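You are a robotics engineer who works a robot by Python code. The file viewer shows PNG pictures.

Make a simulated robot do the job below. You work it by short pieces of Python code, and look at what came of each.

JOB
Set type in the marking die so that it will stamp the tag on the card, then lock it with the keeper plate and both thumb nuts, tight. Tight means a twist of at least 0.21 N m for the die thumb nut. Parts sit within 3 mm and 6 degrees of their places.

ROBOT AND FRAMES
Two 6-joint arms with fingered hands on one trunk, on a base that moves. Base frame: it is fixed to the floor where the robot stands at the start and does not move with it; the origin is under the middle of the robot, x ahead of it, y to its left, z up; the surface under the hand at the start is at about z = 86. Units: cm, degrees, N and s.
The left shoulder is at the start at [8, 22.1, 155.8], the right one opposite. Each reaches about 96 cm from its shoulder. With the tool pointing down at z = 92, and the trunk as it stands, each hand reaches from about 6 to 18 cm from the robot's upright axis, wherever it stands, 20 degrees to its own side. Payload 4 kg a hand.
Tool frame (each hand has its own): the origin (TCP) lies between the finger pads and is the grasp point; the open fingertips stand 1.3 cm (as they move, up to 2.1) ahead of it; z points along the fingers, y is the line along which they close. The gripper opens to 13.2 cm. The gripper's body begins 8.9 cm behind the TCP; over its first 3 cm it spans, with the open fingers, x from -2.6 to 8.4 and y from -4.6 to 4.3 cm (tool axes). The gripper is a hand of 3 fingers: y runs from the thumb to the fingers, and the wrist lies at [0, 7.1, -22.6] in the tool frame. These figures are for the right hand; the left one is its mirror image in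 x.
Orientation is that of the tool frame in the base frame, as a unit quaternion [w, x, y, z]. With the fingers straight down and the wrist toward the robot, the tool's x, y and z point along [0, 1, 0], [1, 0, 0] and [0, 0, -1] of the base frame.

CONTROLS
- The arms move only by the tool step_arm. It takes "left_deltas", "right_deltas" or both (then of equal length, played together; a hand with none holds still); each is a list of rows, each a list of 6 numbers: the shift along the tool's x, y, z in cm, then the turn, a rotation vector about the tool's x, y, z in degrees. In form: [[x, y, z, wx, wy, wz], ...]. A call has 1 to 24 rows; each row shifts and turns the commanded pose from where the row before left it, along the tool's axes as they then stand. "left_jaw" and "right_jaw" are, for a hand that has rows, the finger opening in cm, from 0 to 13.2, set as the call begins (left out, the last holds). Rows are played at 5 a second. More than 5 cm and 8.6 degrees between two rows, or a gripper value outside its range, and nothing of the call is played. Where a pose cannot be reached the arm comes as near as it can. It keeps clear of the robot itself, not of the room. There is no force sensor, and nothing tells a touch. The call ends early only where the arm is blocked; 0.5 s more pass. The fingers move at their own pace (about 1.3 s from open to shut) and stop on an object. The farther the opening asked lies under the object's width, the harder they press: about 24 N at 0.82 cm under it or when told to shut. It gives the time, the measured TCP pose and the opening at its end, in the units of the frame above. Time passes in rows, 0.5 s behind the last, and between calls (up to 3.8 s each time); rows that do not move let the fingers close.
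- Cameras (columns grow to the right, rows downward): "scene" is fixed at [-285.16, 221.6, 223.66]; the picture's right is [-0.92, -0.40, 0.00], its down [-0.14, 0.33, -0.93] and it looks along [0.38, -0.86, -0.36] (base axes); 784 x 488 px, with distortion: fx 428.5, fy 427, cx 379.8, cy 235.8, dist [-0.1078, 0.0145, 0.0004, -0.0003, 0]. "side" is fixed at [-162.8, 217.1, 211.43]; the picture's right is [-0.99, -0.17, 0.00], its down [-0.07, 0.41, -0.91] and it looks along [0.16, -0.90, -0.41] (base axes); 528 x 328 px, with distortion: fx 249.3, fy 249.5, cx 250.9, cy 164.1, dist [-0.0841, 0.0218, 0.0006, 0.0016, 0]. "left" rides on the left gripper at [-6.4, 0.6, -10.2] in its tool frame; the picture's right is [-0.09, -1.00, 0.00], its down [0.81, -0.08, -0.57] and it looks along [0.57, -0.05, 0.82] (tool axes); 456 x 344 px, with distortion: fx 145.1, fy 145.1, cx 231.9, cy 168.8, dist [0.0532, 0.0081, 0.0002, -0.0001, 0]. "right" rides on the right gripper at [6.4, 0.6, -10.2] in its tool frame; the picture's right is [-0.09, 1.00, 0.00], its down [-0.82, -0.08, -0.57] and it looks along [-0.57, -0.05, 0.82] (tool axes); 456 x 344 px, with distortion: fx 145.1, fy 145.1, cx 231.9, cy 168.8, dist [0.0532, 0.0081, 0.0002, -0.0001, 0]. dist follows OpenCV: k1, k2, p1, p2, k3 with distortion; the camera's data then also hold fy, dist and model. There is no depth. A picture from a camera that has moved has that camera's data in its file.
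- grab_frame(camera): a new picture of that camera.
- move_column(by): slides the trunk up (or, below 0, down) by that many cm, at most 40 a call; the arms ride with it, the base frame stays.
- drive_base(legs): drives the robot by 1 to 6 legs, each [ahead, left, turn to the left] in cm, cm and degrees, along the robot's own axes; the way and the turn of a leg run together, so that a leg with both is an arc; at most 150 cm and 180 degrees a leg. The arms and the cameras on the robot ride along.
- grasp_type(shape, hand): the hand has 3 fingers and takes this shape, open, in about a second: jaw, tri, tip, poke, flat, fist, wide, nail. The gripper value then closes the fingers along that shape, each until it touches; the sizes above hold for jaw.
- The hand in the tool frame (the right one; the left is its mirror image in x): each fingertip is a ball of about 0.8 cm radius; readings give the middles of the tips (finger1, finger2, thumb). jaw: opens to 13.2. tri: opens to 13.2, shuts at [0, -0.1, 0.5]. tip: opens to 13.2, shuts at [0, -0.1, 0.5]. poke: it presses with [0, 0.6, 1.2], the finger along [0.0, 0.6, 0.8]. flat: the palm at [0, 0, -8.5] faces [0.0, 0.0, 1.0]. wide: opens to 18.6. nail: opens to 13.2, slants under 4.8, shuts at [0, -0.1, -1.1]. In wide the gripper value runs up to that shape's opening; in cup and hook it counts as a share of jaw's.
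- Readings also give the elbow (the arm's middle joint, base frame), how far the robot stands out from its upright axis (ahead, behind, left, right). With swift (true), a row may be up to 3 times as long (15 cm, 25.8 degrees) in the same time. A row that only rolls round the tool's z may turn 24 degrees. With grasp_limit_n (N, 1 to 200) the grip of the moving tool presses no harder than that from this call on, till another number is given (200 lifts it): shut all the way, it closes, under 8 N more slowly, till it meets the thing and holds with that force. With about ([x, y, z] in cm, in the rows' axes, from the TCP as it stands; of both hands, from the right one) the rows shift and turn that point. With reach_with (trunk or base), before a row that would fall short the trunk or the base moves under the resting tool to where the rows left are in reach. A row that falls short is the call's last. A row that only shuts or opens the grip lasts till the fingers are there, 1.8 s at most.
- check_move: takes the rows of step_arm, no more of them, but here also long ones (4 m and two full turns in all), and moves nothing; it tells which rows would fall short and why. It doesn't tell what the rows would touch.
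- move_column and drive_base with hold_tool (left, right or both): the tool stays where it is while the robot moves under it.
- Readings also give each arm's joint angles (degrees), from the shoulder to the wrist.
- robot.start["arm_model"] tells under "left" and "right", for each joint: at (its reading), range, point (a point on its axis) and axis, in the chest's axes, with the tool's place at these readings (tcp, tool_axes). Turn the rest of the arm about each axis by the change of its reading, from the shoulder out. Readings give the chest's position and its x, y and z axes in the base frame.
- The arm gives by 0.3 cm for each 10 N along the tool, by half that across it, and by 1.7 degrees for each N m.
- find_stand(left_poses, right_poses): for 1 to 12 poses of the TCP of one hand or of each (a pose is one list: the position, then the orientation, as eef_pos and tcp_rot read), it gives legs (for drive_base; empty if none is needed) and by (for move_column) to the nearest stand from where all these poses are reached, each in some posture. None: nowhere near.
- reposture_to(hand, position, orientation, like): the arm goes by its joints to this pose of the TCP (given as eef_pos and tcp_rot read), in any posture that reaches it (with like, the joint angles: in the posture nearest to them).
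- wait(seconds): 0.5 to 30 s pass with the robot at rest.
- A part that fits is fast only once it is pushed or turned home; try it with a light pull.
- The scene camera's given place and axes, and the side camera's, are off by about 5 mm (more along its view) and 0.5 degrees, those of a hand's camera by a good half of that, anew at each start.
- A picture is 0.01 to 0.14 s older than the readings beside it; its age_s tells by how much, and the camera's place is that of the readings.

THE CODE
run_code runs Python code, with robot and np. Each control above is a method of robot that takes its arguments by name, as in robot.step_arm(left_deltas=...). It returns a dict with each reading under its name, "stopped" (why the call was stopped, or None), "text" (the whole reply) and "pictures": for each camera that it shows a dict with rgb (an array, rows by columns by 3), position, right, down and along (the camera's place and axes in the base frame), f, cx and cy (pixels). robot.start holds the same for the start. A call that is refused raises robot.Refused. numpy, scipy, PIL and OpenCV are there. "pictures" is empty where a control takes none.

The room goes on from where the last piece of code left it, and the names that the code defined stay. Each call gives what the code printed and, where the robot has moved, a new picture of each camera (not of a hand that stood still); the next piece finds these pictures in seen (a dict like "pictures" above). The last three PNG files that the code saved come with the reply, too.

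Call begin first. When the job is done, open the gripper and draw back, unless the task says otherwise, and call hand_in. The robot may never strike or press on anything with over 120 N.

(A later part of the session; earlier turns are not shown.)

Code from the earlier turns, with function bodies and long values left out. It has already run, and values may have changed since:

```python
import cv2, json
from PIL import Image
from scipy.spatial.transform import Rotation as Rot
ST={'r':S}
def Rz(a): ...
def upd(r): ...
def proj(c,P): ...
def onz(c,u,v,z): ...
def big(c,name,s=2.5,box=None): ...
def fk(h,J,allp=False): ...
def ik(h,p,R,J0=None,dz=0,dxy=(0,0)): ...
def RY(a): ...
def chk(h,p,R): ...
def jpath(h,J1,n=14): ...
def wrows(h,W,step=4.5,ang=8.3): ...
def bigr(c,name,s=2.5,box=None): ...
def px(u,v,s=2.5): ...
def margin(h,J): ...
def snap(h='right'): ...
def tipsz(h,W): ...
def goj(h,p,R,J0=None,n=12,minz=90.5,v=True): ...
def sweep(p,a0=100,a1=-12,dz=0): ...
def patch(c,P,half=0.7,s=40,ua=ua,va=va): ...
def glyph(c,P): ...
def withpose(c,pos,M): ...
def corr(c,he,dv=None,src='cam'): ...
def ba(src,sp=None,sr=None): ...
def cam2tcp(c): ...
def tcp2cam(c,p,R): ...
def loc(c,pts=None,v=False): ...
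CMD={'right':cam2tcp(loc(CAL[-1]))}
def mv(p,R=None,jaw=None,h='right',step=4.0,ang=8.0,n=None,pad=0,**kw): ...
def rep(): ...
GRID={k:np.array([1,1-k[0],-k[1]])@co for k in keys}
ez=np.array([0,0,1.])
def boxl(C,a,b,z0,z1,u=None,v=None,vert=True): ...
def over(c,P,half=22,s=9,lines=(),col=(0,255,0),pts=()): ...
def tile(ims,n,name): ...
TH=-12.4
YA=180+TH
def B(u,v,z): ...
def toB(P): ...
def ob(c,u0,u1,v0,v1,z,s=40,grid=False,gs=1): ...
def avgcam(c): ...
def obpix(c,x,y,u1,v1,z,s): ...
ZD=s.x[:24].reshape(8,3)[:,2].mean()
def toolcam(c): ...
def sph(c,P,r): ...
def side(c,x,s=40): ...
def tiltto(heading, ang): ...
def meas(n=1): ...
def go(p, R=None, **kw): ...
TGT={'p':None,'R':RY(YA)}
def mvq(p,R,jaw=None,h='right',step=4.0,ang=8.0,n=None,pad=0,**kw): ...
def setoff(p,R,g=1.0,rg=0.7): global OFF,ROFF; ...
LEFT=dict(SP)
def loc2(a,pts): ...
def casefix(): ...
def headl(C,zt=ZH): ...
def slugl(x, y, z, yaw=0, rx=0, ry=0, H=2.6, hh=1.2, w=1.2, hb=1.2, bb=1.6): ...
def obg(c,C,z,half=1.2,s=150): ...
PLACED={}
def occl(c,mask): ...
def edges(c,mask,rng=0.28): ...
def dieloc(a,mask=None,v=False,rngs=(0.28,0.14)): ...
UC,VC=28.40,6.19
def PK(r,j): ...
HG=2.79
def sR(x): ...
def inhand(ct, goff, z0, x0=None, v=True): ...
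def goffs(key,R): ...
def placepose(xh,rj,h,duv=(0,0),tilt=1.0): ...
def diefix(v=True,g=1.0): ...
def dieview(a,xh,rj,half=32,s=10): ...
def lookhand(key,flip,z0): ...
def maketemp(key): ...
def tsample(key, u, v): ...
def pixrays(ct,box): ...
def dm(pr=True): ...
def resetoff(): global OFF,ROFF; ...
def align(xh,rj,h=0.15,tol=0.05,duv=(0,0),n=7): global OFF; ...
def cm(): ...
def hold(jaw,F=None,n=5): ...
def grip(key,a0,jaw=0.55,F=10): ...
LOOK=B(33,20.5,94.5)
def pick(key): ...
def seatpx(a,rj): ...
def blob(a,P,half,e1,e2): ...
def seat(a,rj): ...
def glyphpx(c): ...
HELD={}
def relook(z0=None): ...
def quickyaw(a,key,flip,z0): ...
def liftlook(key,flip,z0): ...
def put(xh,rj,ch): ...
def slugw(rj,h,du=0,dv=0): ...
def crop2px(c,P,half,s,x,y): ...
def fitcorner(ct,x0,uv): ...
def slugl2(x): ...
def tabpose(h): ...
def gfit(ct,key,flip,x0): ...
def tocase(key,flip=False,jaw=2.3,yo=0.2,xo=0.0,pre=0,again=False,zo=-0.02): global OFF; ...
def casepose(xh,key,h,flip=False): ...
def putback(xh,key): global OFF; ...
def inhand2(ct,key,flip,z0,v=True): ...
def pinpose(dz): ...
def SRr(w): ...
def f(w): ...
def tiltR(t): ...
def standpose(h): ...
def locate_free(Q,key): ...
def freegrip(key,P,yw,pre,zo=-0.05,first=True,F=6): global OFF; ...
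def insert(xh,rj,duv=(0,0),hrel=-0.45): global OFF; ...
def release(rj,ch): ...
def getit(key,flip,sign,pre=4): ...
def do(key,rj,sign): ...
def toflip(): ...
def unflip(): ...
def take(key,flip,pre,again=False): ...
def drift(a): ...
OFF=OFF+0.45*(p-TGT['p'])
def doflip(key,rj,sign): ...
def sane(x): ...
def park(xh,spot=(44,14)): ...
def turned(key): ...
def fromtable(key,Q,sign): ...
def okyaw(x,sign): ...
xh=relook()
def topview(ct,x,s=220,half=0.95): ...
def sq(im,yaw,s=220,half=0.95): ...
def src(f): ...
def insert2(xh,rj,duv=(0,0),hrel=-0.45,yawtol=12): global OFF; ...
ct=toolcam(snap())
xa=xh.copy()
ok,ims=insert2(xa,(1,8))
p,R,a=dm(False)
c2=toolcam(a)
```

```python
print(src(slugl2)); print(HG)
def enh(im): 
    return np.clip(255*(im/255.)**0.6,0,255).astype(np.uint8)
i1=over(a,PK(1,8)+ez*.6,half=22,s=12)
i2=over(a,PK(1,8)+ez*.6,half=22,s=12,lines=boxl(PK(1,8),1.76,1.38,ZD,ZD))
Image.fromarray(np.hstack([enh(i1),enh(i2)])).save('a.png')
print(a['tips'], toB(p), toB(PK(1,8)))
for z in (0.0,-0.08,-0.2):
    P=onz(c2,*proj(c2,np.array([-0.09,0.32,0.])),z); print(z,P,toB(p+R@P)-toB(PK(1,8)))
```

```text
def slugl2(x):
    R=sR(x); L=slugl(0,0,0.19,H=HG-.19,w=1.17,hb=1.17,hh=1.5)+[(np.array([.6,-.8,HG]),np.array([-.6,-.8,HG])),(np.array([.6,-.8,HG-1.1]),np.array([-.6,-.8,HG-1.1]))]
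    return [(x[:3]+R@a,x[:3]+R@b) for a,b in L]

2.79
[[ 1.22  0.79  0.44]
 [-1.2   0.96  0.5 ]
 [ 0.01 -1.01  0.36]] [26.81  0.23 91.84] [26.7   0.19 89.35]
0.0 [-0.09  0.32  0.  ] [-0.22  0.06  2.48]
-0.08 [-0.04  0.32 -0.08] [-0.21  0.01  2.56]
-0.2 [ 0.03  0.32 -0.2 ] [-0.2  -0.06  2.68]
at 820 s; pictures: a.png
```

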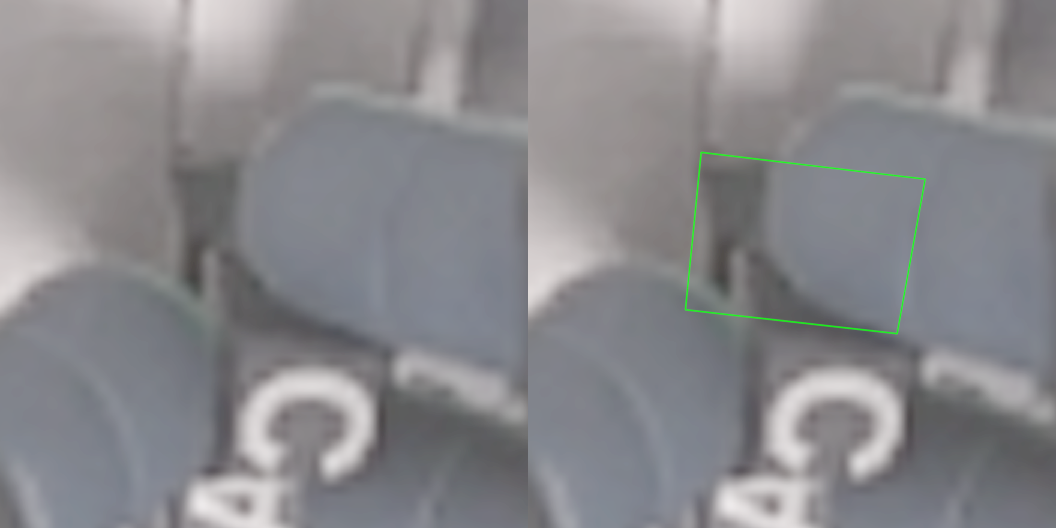

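```python
ims=[]
for h in (-0.1,0.3,1.0):
    go(*placepose(xa,(1,8),h),n=2,pad=1); p,R,a=dm(False); c2=toolcam(a); print(h,toB(p-TGT['p']),glyphpx(a),a['tips'].tolist())
    ims.append(enh(over(c2,[0,0,1],half=20,s=9)))
print(glyphpx(tcp2cam(ct,p,R)) if False else '')
Image.fromarray(np.hstack([enh(over(ct,[0,0,1],half=20,s=9))]+ims)).save('a.png')
```

```text
-0.1 [ 0.1  -0.    0.04] [-0.06  0.23  0.  ] [[1.13, 0.84, 0.5], [-1.2, 0.96, 0.5], [0.04, -1.12, 0.28]]
0.3 [-0.01  0.03  0.05] [-0.04  0.21  0.  ] [[1.13, 0.84, 0.5], [-1.2, 0.96, 0.5], [-0.03, -1.14, 0.38]]
1.0 [0.02 0.05 0.03] [-0.04  0.21  0.  ] [[1.13, 0.84, 0.5], [-1.2, 0.96, 0.5], [-0.03, -1.14, 0.38]]
at 823 s; pictures: scene, right, side, a.png
```

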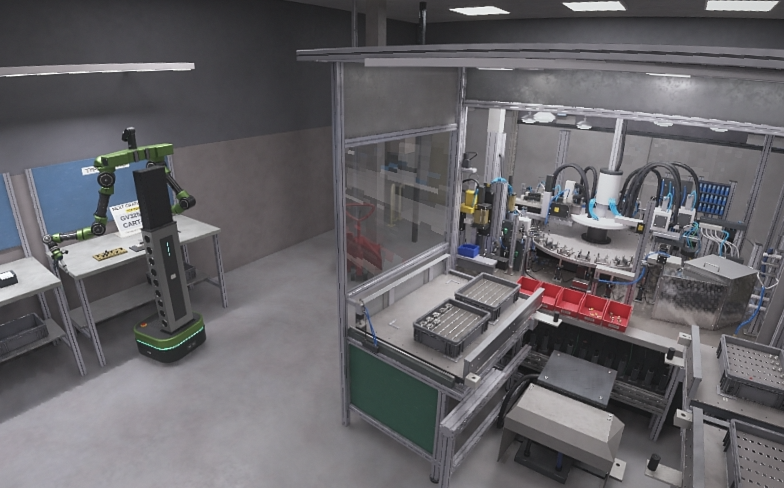

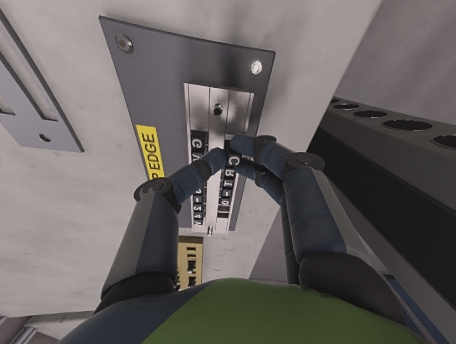

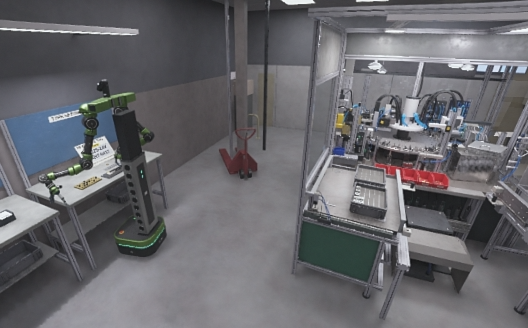

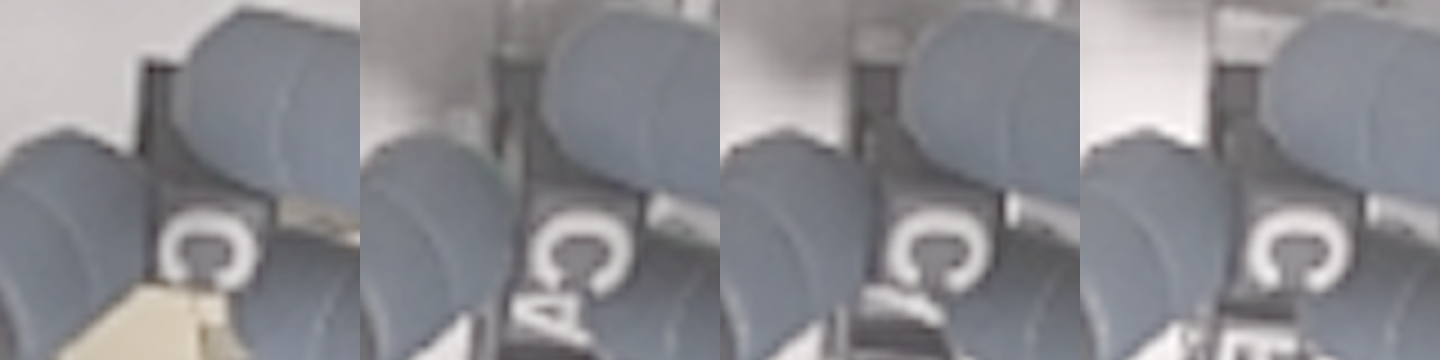

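```python
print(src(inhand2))
x2=relook(); print(x2,HELD['nb'],HELD['nl']); ct=HELD['ct']
Image.fromarray(np.hstack([over(ct,[0,0,1],half=22,s=11),over(ct,[0,0,1],half=22,s=11,lines=slugl2(x2))])).save('a.png')
```

```text
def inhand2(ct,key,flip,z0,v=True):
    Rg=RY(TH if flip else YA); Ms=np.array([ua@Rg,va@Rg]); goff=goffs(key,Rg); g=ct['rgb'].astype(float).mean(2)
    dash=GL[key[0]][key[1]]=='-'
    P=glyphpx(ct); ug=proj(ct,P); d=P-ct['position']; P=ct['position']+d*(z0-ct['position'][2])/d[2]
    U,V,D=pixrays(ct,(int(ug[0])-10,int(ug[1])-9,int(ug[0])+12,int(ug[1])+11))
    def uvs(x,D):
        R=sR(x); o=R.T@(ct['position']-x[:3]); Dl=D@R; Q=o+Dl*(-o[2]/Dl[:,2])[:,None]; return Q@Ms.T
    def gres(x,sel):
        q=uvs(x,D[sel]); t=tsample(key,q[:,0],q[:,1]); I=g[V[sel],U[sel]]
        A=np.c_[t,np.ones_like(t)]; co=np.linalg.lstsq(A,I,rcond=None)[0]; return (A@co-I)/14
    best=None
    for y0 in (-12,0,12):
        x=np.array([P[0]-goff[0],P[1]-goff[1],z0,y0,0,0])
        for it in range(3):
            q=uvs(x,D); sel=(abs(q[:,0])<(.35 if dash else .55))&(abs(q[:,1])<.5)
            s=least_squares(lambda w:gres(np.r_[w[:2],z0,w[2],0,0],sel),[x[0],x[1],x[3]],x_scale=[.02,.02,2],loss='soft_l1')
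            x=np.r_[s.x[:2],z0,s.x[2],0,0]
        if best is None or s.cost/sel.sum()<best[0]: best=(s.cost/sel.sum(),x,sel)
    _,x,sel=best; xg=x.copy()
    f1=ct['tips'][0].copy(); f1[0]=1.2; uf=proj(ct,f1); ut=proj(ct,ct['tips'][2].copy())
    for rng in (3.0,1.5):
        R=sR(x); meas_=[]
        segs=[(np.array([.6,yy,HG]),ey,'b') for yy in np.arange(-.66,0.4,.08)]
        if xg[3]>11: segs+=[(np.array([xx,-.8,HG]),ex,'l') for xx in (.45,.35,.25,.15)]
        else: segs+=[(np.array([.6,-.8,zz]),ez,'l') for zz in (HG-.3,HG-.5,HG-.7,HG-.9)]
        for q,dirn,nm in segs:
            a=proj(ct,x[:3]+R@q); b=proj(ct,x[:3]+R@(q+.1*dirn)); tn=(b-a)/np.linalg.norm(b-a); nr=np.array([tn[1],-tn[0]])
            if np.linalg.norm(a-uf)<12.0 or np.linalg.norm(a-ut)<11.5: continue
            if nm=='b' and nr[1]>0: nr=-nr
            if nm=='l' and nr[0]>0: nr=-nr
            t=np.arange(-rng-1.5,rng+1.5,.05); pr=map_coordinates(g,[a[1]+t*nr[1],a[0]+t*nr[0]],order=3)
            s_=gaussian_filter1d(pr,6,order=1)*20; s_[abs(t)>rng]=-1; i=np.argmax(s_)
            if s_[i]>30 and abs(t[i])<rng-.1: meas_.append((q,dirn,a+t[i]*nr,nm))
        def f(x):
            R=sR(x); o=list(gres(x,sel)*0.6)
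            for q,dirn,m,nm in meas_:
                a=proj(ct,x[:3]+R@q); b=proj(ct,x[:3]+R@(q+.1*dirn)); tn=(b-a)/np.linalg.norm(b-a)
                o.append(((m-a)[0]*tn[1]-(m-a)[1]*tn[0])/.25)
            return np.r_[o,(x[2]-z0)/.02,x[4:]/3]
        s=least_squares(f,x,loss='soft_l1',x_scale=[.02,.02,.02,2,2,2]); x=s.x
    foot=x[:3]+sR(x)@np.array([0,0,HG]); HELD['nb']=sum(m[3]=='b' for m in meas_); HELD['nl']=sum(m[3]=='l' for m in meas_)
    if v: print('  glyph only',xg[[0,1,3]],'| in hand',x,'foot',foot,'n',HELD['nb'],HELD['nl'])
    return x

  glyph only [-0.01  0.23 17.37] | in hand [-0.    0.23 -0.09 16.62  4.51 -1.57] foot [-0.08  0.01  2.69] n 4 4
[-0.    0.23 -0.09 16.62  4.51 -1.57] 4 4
at 826 s; pictures: scene, right, side, a.png
```

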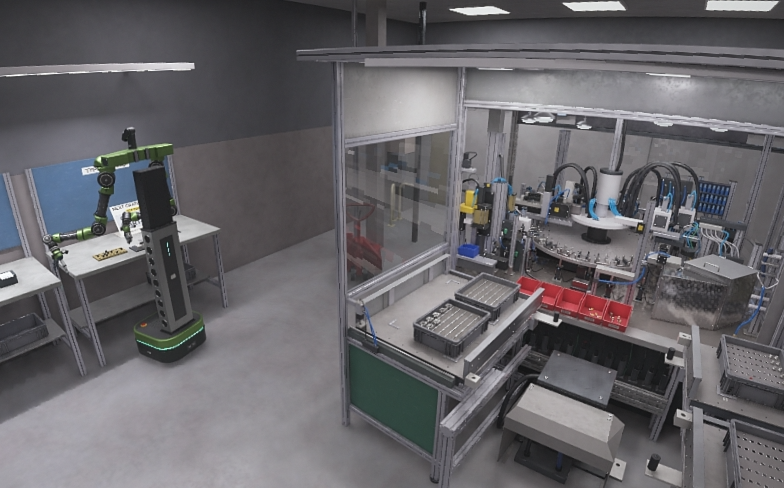

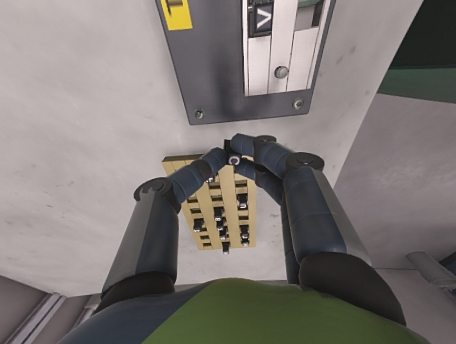

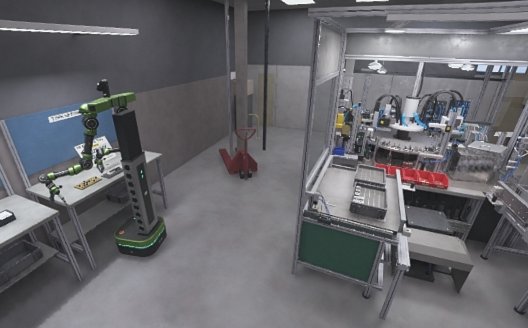

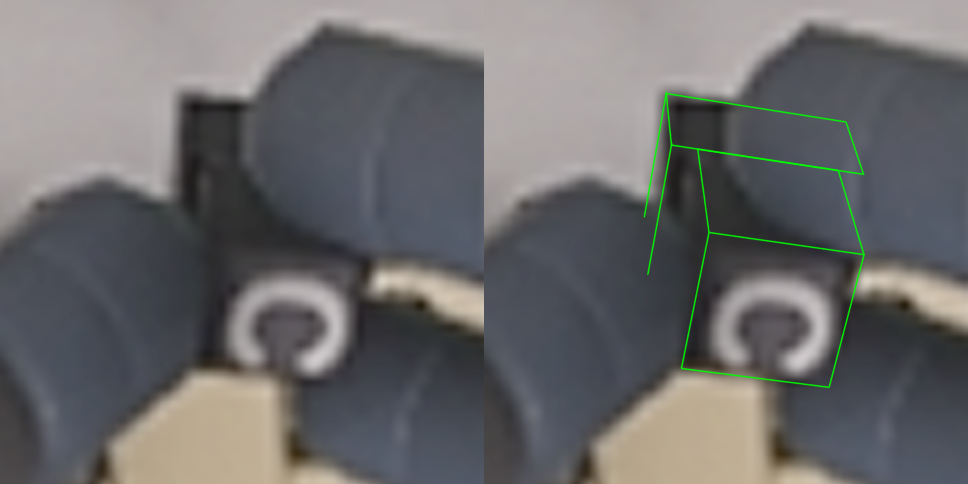

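```python
fr=[snap() for i in range(8)]
c=dict(fr[0]); c['rgb']=np.mean([f['rgb'].astype(float) for f in fr],0); cta=toolcam(c)
def rect(ct,x,zl,half=1.0,s=200):
    t=(np.arange(int(2*half*s))+.5)/s-half
    X,Y=np.meshgrid(-t,t,indexing='ij')
    P=x[:3]+np.stack([X,Y,np.full_like(X,zl)],-1)@sR(x).T
    uv=proj(ct,P.reshape(-1,3)).reshape(X.shape+(2,)).astype(np.float32)
    im=cv2.remap(ct['rgb'].astype(np.float32),uv[...,0],uv[...,1],cv2.INTER_LANCZOS4)
    im=np.clip((im-25)/(150-25),0,1)**0.6*255
    im=im.astype(np.uint8).copy()
    for k in (-.585,.585):
        q=int((k+half)*s)
        for t0 in range(0,im.shape[0],20):
            cv2.line(im,(q,t0),(q,t0+4),(0,255,0),1); cv2.line(im,(t0,q),(t0+4,q),(0,255,0),1)
    return im
ims=[]
for yw in (12.5,16.6):
    x=x2.copy(); x[3]=yw; ims.append(rect(cta,x,0.15))
Image.fromarray(np.hstack(ims)).save('a.png')
```

```text
at 826 s; pictures: a.png
```

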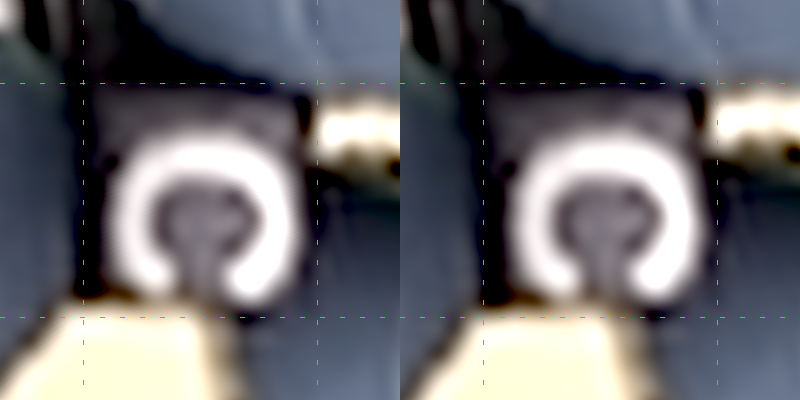

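```python
xa=x2.copy(); xa[3]=15.7
def insert3(xh,rj,duv=(0,0),hrel=-0.45):
    global OFF
    g0=glyphpx(HELD['ct'])
    def pic(a,box=False): return over(a,PK(*rj)+ez*.6,half=26,s=7,lines=boxl(PK(*rj),1.76,1.38,ZD,ZD) if box else ())
    side=0.15*(((rj[0],rj[1]+1) in PLACED)-((rj[0],rj[1]-1) in PLACED)); away=(duv[0],duv[1]+side)
    resetoff(); go(*placepose(xh,rj,2.5,away))
    for h,n,dd in ((1.95,6,away),(1.85,2,away),(0.7,3,away)):
        go(*placepose(xh,rj,h,dd),n=n); p,R,a=dm(False); e=p-TGT['p']; OFF=OFF+0.45*e; d=glyphpx(a)-g0; print('  ',h,d)
    a=align(xh,rj,0.22,duv=duv); d0=glyphpx(a); ims=[pic(a,True)]; ok=True
    for h in (-0.2,hrel):
        go(*placepose(xh,rj,h,duv),n=2,pad=1); p,R,a=dm(False); e=toB(p-TGT['p']); dg=glyphpx(a)-d0
        print('  h',h,'err',e,'slip',dg[:2],a['tips'][:2].tolist()); ims.append(pic(a))
        if not np.linalg.norm(dg[:2])<0.09 or e[2]>(0.19 if h>-0.3 else 0.3): ok=False; break
    HELD['x']=xh
    return ok,ims
ok,ims=insert3(xa,(1,8),duv=(-0.02,0))
print(ok)
Image.fromarray(np.hstack(ims)).save('a.png')
```

```text
1.95 [ 0.04 -0.1   0.  ]
   1.85 [ 0.04 -0.1   0.  ]
   0.7 [ 0.04 -0.1   0.  ]
  aligned 2 [-0.02 -0.03 -0.05]
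  h -0.2 err [-0.02  0.06  0.  ] slip [0. 0.] [[1.13, 0.84, 0.5], [-1.2, 0.96, 0.5]]
  h -0.45 err [-0.08  0.11 -0.03] slip [-0.03  0.03] [[1.13, 0.84, 0.5], [-1.2, 0.96, 0.5]]
True
at 834 s; pictures: scene, right, side, a.png
```

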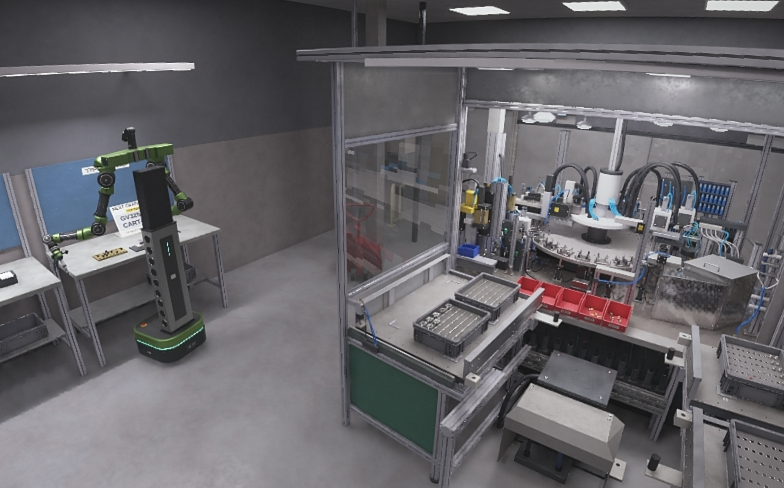

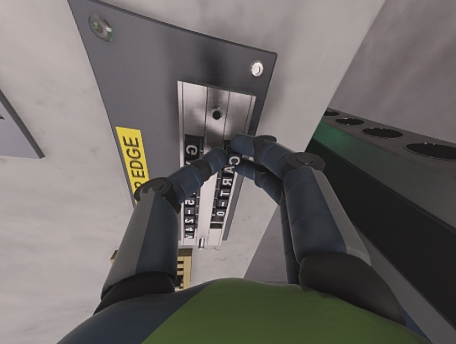

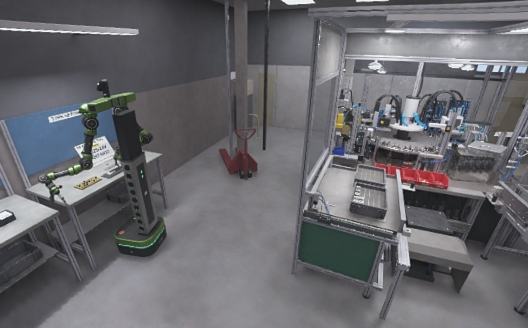

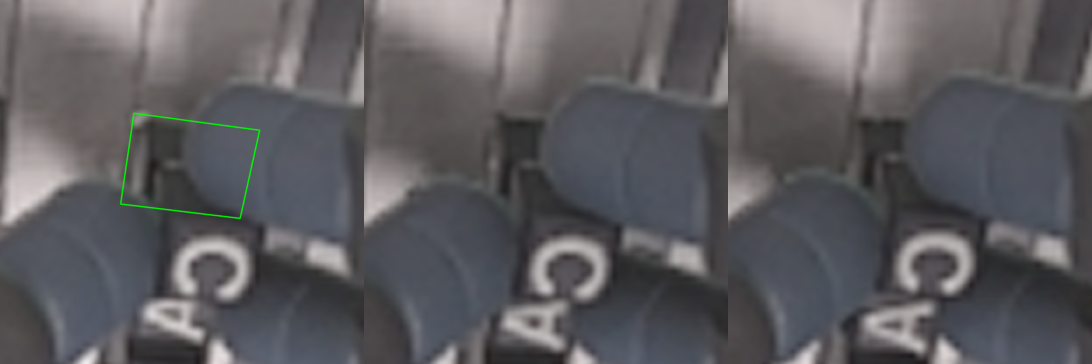

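```python
im=release((1,8),'C')
p,R,a=dm(False)
Image.fromarray(np.hstack([im,cv2.resize(ob(a,24,33,-3,6,ZD+1.4,s=40),(364,364))])).save('a.png')
```

```text
open [ 1.52  1.5  -1.56]
  seated glyph [ 0.   -0.01]
at 838 s; pictures: scene, right, side, a.png
```

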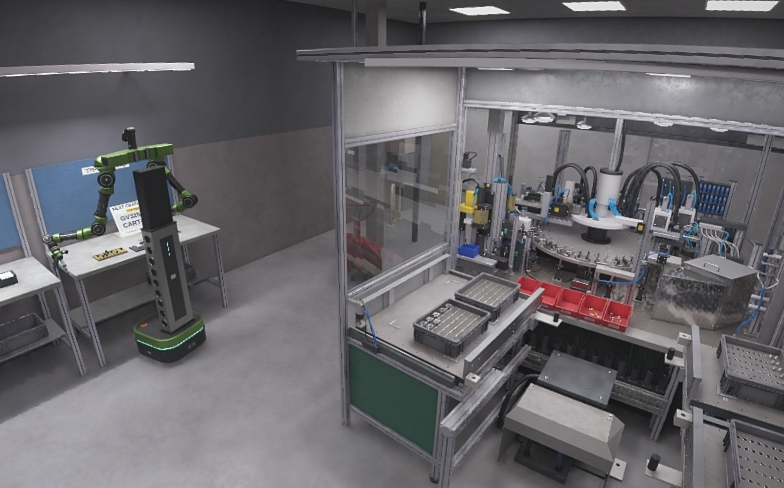

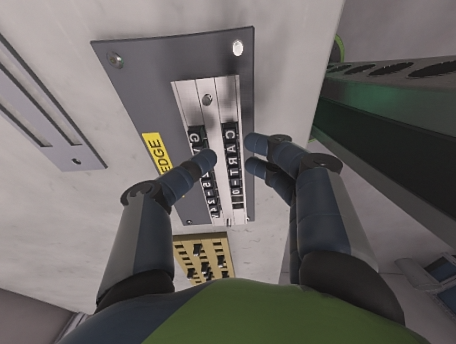

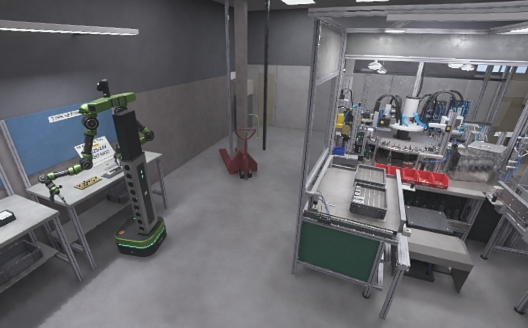

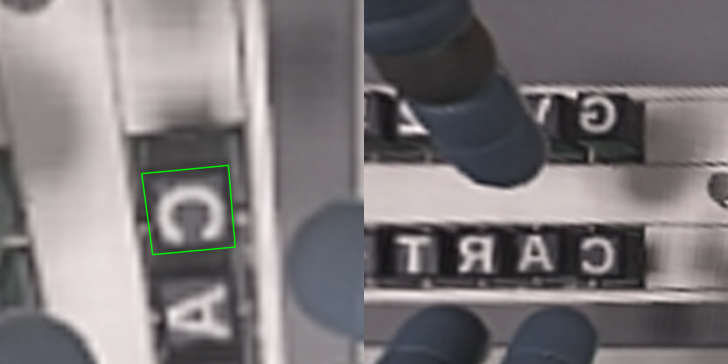

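```python
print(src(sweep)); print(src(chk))
print(ST['r']['left_eef_pos'],ST['r']['chest position'],ST['r']['right_joint angles'],LEFT.keys())
for dz in (0,-2,-3,-4,-5):
    out=[]
    J=None
    for P,R in [(B(36,24,94.3),RY(YA)),([49.5,32,93.3],RY(130)),([49.5,32,93.3],RY(90)),([49.5,32,93.3],RY(60)),([49.5,32,93.3],RY(30)),([49.5,32,93.3],RY(0)),([49.5,32,93.3],RY(TH))]+[(np.r_[GRID[(1,0)][:2],z],RY(TH)@Rz(4)) for z in (92.6,89.3)]:
        J,e=ik('right',P,R,J,dz=dz); out.append((e,int(J[5]),int(J[6])))
    print(dz,out)
```

```text
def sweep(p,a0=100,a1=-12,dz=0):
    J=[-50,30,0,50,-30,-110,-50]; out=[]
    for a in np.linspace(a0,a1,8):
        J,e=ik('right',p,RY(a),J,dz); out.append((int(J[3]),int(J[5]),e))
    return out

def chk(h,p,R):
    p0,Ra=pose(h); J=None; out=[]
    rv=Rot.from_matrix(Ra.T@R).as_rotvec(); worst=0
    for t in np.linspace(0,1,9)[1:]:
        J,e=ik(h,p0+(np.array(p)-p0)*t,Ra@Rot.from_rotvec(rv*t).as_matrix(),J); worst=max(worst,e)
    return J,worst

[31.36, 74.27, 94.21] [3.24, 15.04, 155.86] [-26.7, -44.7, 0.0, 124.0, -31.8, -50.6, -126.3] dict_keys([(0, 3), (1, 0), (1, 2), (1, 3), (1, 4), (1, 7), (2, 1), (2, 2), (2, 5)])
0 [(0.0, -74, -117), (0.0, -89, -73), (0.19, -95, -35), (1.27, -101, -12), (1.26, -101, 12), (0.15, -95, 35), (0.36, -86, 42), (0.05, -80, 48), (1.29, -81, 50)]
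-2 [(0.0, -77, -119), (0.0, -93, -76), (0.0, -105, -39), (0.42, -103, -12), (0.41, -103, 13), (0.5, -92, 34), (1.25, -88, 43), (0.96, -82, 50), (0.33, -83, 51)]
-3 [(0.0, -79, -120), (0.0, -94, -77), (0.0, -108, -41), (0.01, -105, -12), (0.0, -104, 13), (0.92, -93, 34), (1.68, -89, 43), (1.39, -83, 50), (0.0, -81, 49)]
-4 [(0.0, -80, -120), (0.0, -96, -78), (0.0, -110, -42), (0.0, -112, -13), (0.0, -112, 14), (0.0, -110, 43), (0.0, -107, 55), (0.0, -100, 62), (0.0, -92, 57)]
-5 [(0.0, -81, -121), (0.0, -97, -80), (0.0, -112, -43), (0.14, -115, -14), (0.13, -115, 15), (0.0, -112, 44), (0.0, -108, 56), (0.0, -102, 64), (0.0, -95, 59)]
at 838 s; pictures: none, as the robot has not moved
```

```python
for dz in (-4,):
    J=None; out=[]
    for P,R in [(B(36,24,94.3),RY(YA)),([49.5,32,93.3],RY(130)),([49.5,32,93.3],RY(60)),([49.5,32,93.3],RY(0)),([49.5,32,93.3],RY(TH))]+[(np.r_[GRID[(0,3)][:2],z],RY(TH)@Rz(4)) for z in (92.6,89.3)]:
        J,e=ik('right',P,R,J,dz=dz); out.append((e,int(J[5]),int(J[6])))
    print(out)
    print([ik('right',PK(1,j)+3*ez,RY(YA+10),None,dz=dz) for j in (0,2)])
resetoff(); go(LOOK+[0,0,1.5],RY(YA),pad=2)
p1,R1,a=meas(); print(p1-CMD['right'][0], Rot.from_matrix(R1@CMD['right'][1].T).as_rotvec(degrees=True))
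r=upd(robot.move_column(by=-4,hold_tool='both')); print(r['chest position'],r['left_eef_pos'])
hold(2.3,n=3)
p1,R1,a=meas(); print(p1-CMD['right'][0], Rot.from_matrix(R1@CMD['right'][1].T).as_rotvec(degrees=True))
```

```text
[(0.0, -80, -120), (0.0, -96, -78), (0.0, -112, -13), (0.0, -110, 43), (0.0, -107, 55), (0.0, -110, 59), (0.0, -105, 56)]
[(array([ -52.,  -32.,    0.,  123.,  -34.,  -69., -119.]), 0.0), (array([ -47.,  -37.,    0.,  125.,  -33.,  -64., -123.]), 0.0)]
[-0.5  -0.08 -0.29] [ 0.14 -0.12 -0.21]
[3.14, 14.98, 154.45] [31.4, 74.32, 94.19]
[-0.41 -0.09 -0.36] [ 0.14 -0.11 -0.21]
at 841 s; pictures: scene, right, side
```

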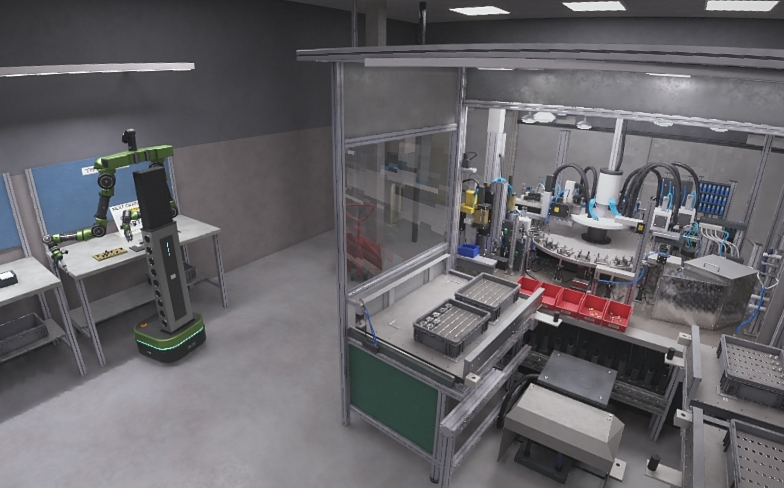

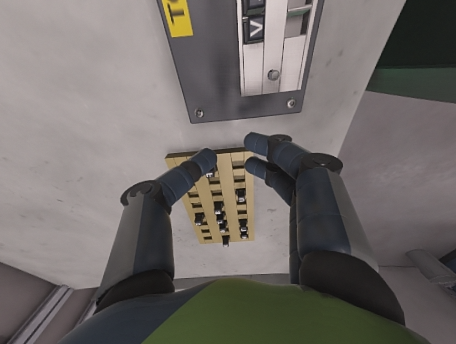

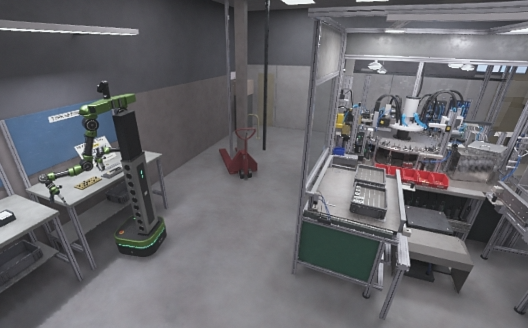

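```python
print(r['text']); print(ST['r']['chest position'], ST['r']['right_eef_pos'], CMD['right'][0])
```

```text
clock: 840.4
left_eef_pos: [31.4, 74.32, 94.19]
left_tcp_rot: [0.0, 0.707, 0.707, -0.002]
left_finger_gap: 13.22
left_shape: jaw
left_fingertips: [[-1.18, 7.36, 0.53], [1.15, 7.39, 0.49], [0.04, -7.45, 0.44]]
left_joint angles: [53.7, 12.7, 0.0, 80.4, -34.8, -114.9, -62.5]
left_elbow: [18.22, 46.81, 118.94]
left hand out of reach, approached as far as the arm can: row 1
right_eef_pos: [36.21, 12.86, 95.62]
right_tcp_rot: [0.002, -0.625, 0.781, 0.0]
right_finger_gap: 2.37
right_shape: tip
right_fingertips: [[1.18, 1.93, 0.48], [-1.21, 1.89, 0.44], [-0.04, -2.07, 0.45]]
right_joint angles: [-49.7, -15.4, 0.0, 113.1, -35.5, -78.6, -116.4]
right_elbow: [6.78, -12.22, 117.29]
trunk travel left (down, up): [-79.7, 4.3]
robot x, y, heading: [2.86, 15.09, 0.3]
stands out: [42.1, 29.0, 64.9, 34.2]
chest position: [3.14, 14.98, 154.45]
chest axes: [[1.0, 0.0012, -0.0012], [-0.0012, 1.0, -0.001], [0.0012, 0.001, 1.0]]
[3.14, 15.0, 154.48] [36.3, 12.84, 95.58] [36.65 12.94 95.9 ]
at 841 s; pictures: none, as the robot has not moved
```

```python
r=upd(robot.move_column(by=-2.6,hold_tool='right')); print(r['chest position'],r['left_eef_pos'])
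hold(2.3,n=3)
p1,R1,a=meas(); print(p1-CMD['right'][0], Rot.from_matrix(R1@CMD['right'][1].T).as_rotvec(degrees=True))
p1,R1,a,n=cm(); print(n,p1-CMD['right'][0], Rot.from_matrix(R1@CMD['right'][1].T).as_rotvec(degrees=True))
```

```text
[3.26, 15.03, 151.86] [31.4, 74.31, 91.61]
[-0.34 -0.07 -0.31] [ 0.21 -0.12 -0.23]
2 [-0.38  0.01 -0.3 ] [ 0.22 -0.11 -0.22]
at 843 s; pictures: scene, left, side
```

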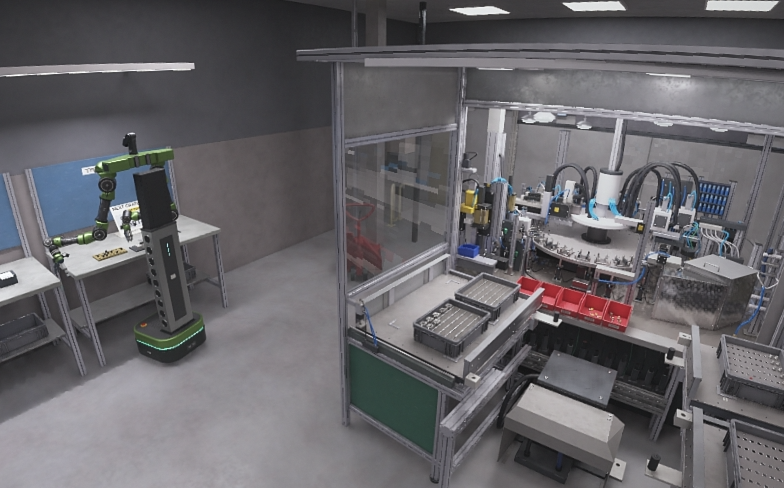

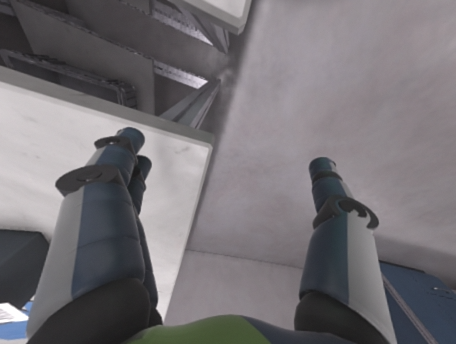

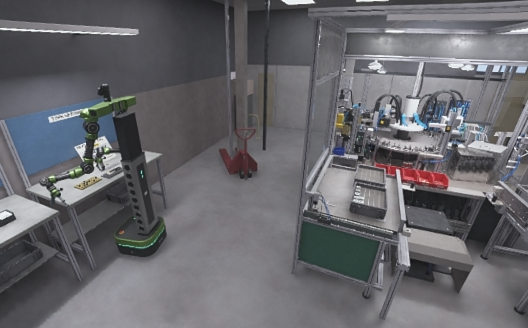

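```python
for z in (94.5,93.5,93.2,93.0,92.9,92.8):
    go(np.r_[LOOK[:2],z],RY(YA),n=2,pad=1); p1,R1,a=meas(); print(z,p1-CMD['right'][0])
```

```text
94.5 [-0.41 -0.09 -0.2 ]
93.5 [-0.55  0.04 -0.28]
93.2 [-0.4   0.13 -0.37]
93.0 [-0.39 -0.14 -0.31]
92.9 [-0.39 -0.12 -0.25]
92.8 [-0.38 -0.04 -0.15]
at 848 s; pictures: scene, right, side
```

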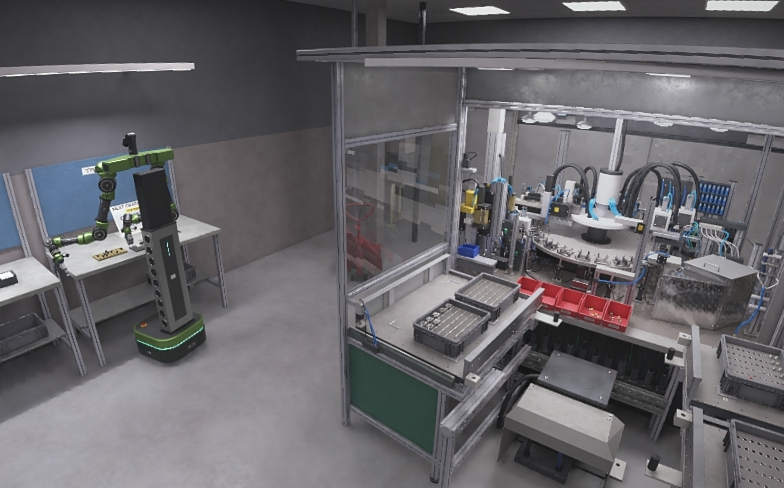

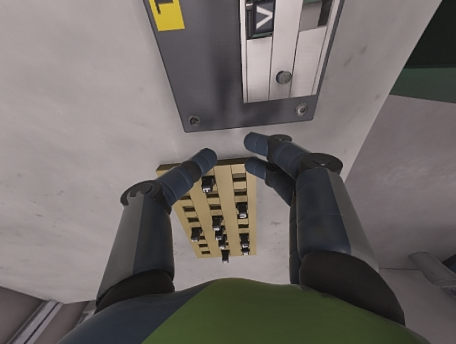

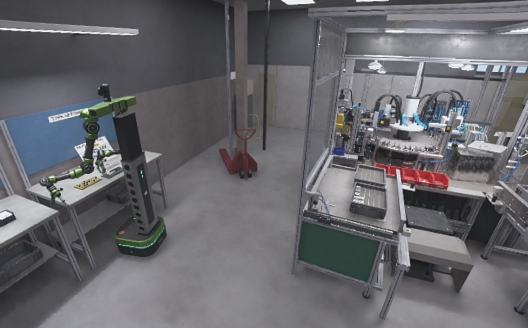

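```python
BASE=np.array([-0.4,-0.05,-0.2]); TURN=np.array([49.5,32,93.3])
ok,ims=doflip((1,0),(1,2),-1); print(ok)
Image.fromarray(np.hstack(ims)).save('a.png')
```

```text
== 4 (1, 0) -> (1, 2)
  at type 6 2 [ 0.01 -0.06 -0.11] glyph [-0.03  0.25]
  before [-0.    0.26 -4.22] grip [[1.2, 1.17, 0.47], [-1.12, 0.76, 0.51], [0.04, -1.11, 0.35]] [  0.1    0.18  -0.2  -11.48]
  glyph only [  0.09   0.2  -12.16] | in hand [  0.09   0.2   -0.2  -11.28   0.82  -0.28] foot [0.08 0.16 2.59] n 9 4
  drift [-0.   -0.01  0.66]
  aligned 1 [-0.01  0.03 -0.07]
  h -0.2 err [-0.05  0.12 -0.04] slip [-0.    0.01  0.55] [[1.21, 1.04, 0.54], [-1.12, 0.76, 0.51]]
  h -0.45 err [-0.07  0.06 -0.02] slip [-0.    0.01  0.37] [[1.21, 1.04, 0.54], [-1.12, 0.76, 0.51]]
  open [ 1.59  1.62 -1.63]
  seated glyph [0.   0.14]
True
at 891 s; pictures: scene, right, side, a.png
```

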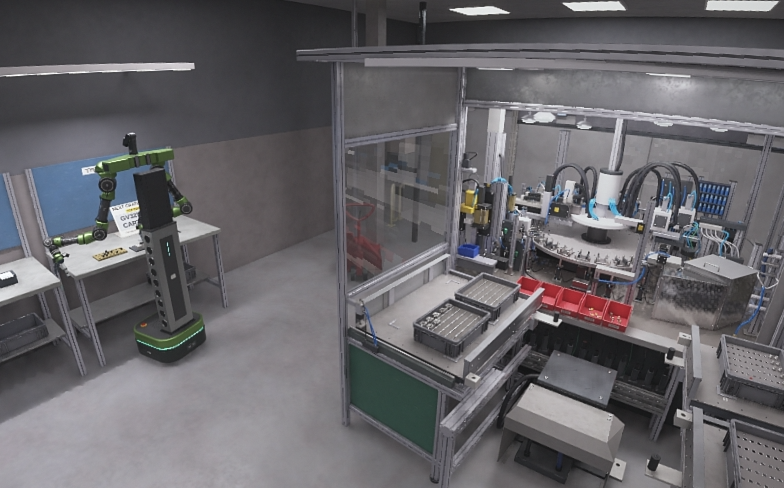

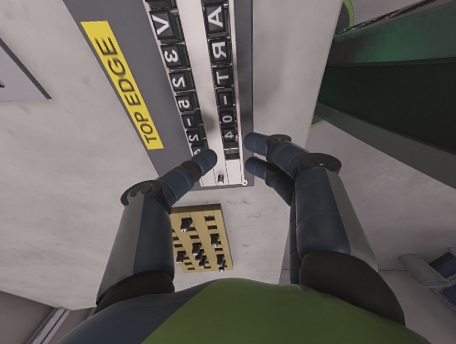

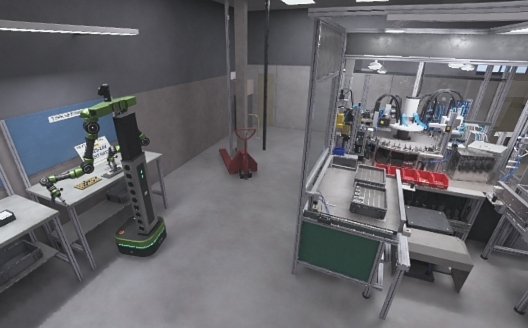

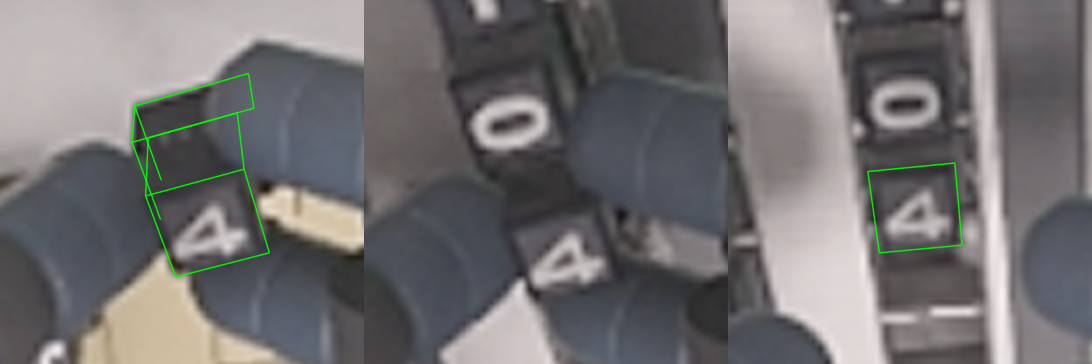

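```python
ok,ims=doflip((0,3),(1,1),-1); print(ok)
Image.fromarray(np.hstack(ims)).save('a.png')
```

```text
== 1 (0, 3) -> (1, 1)
  at type 3 3 [0.02 0.02 0.01] glyph [-0.06  0.28]
  before [-0.03  0.29 -4.63] grip [[1.19, 0.72, 0.53], [-1.27, 1.1, 0.63], [-0.03, -1.16, 0.41]] [-0.13  0.06 -0.06  2.78]
  regrip; free yaw 1.7114935314926885
  at type 1 2 [-0.09 -0.01  0.04] glyph [0.01 0.4 ]
  before [ 0.03  0.4  -4.21] grip [[1.29, 1.26, 0.65], [-1.21, 0.73, 0.55], [-0.01, -0.86, 0.41]] [  0.09   0.39  -0.02 -15.33]
  regrip; free yaw -15.038014089508772
  at type 1 3 [-0.05  0.03 -0.05] glyph [-0.12  0.26]
  before [-0.1   0.27 -3.94] grip [[1.17, 0.82, 0.52], [-1.18, 1.18, 0.54], [0.07, -1.05, 0.3]] [-0.14  0.16 -0.07  6.2 ]
  regrip; free yaw 7.6642898166281705
  at type 1 2 [-0.05  0.03 -0.04] glyph [-0.08  0.29]
  before [-0.06  0.3  -4.96] grip [[1.17, 1.29, 0.63], [-1.16, 0.68, 0.54], [0.06, -0.98, 0.43]] [  0.11   0.28  -0.12 -14.09]
  glyph only [  0.05   0.24 -14.77] | in hand [  0.05   0.24  -0.12 -14.11  -0.    -2.73] foot [-0.08  0.24  2.67] n 9 4
  drift [ 0.01 -0.04 -0.33]
  aligned 2 [ 0.    0.01 -0.04]
  h -0.2 err [ 0.03 -0.09 -0.05] slip [ 0.02 -0.01  0.14] [[1.21, 1.14, 0.5], [-1.16, 0.68, 0.54]]
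  h -0.45 err [ 0.05 -0.05 -0.01] slip [0.03 0.02 0.4 ] [[1.21, 1.14, 0.5], [-1.16, 0.68, 0.54]]
  open [ 1.55  1.7  -1.62]
  seated glyph [-0.02  0.14]
True
at 951 s; pictures: scene, right, side, a.png
```

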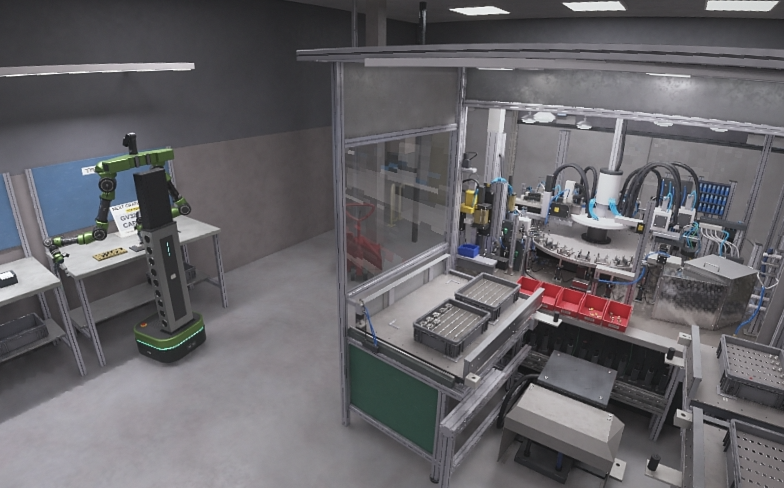

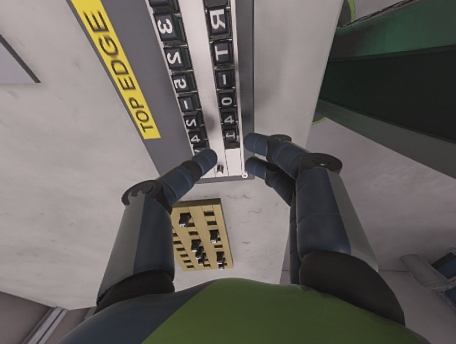

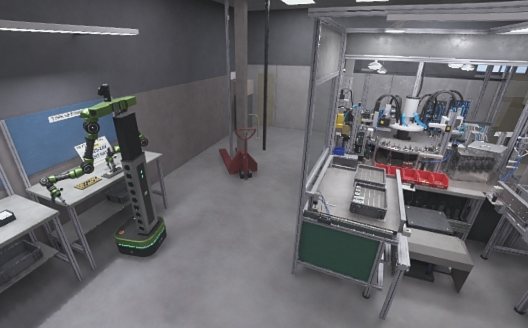

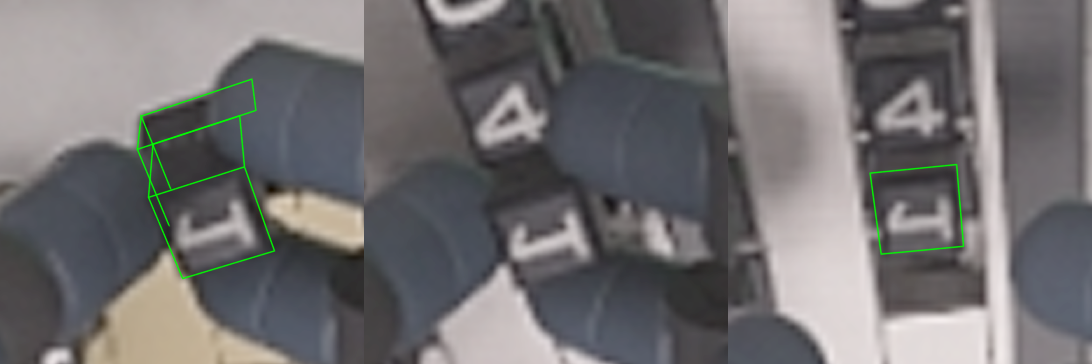

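```python
ok,ims=do((1,3),(1,0),-1); print(ok)
Image.fromarray(np.hstack(ims)).save('a.png')
```

```text
== 7 (1, 3) -> (1, 0)
  at type 2 4 [ 0.04  0.02 -0.05] glyph [-0.05  0.34]
  before [-0.01  0.33 -4.86] grip [[1.24, 1.23, 0.6], [-1.23, 0.69, 0.5], [0.01, -0.84, 0.39]] [  0.13   0.36  -0.1  -11.95]
  glyph only [  0.11   0.36 -13.76] | in hand [  0.11   0.36  -0.11 -12.36   2.07  -1.82] foot [0.02 0.26 2.68] n 13 4
  drift [ 0.02 -0.03  0.57]
  aligned 4 [0.04 0.03 0.01]
  h -0.2 err [-0.02  0.05 -0.04] slip [-0.06 -0.03 -0.6 ] [[1.27, 1.31, 0.54], [-1.23, 0.69, 0.5]]
  h -0.45 err [0.03 0.09 0.03] slip [-0.06 -0.02 -0.  ] [[1.27, 1.31, 0.54], [-1.23, 0.69, 0.5]]
  open [ 1.63  1.55 -1.77]
  seated glyph [0.08 0.11]
True
at 977 s; pictures: scene, right, side, a.png
```

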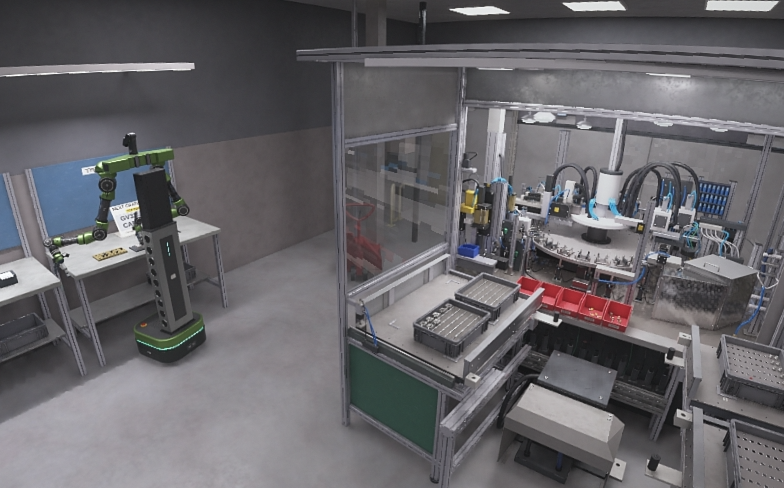

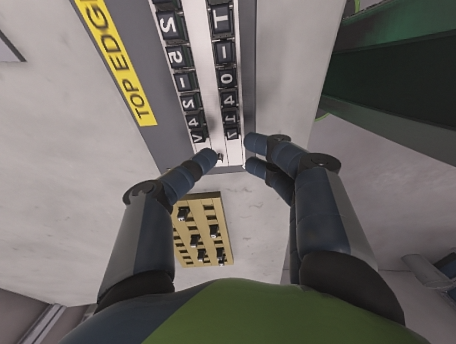

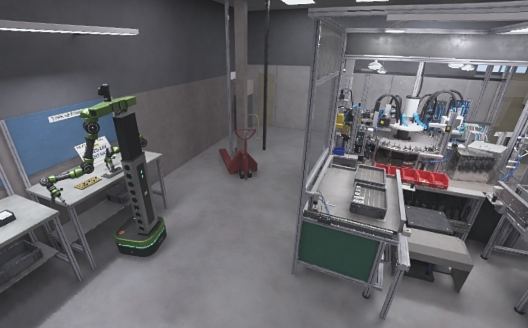

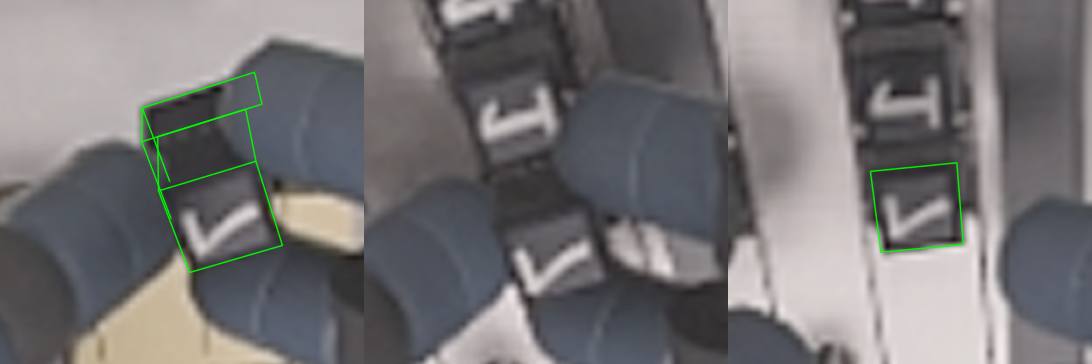

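```python
PV=[]
resetoff()
for v_ in (14.5,10.5,6.5):
    go(B(UC,v_,94.0),RY(YA),jaw=9,pad=3); p,R,a=dm(False); PV.append(a)
def avgframes(n=4):
    fr=[snap() for i in range(n)]; c=dict(fr[0]); c['rgb']=np.clip(np.mean([f['rgb'].astype(float) for f in fr],0),0,255).astype(np.uint8); return c
ims=[ob(a,25,32,-2,14.5,ZD+1.45,s=60) for a in PV]
comp=ims[0].copy(); comp[:,330:620]=ims[1][:,330:620]; comp[:,620:]=ims[2][:,620:]
Image.fromarray(np.vstack([comp,comp[:,::-1]])).save('a.png')
```

```text
at 980 s; pictures: scene, right, side, a.png
```

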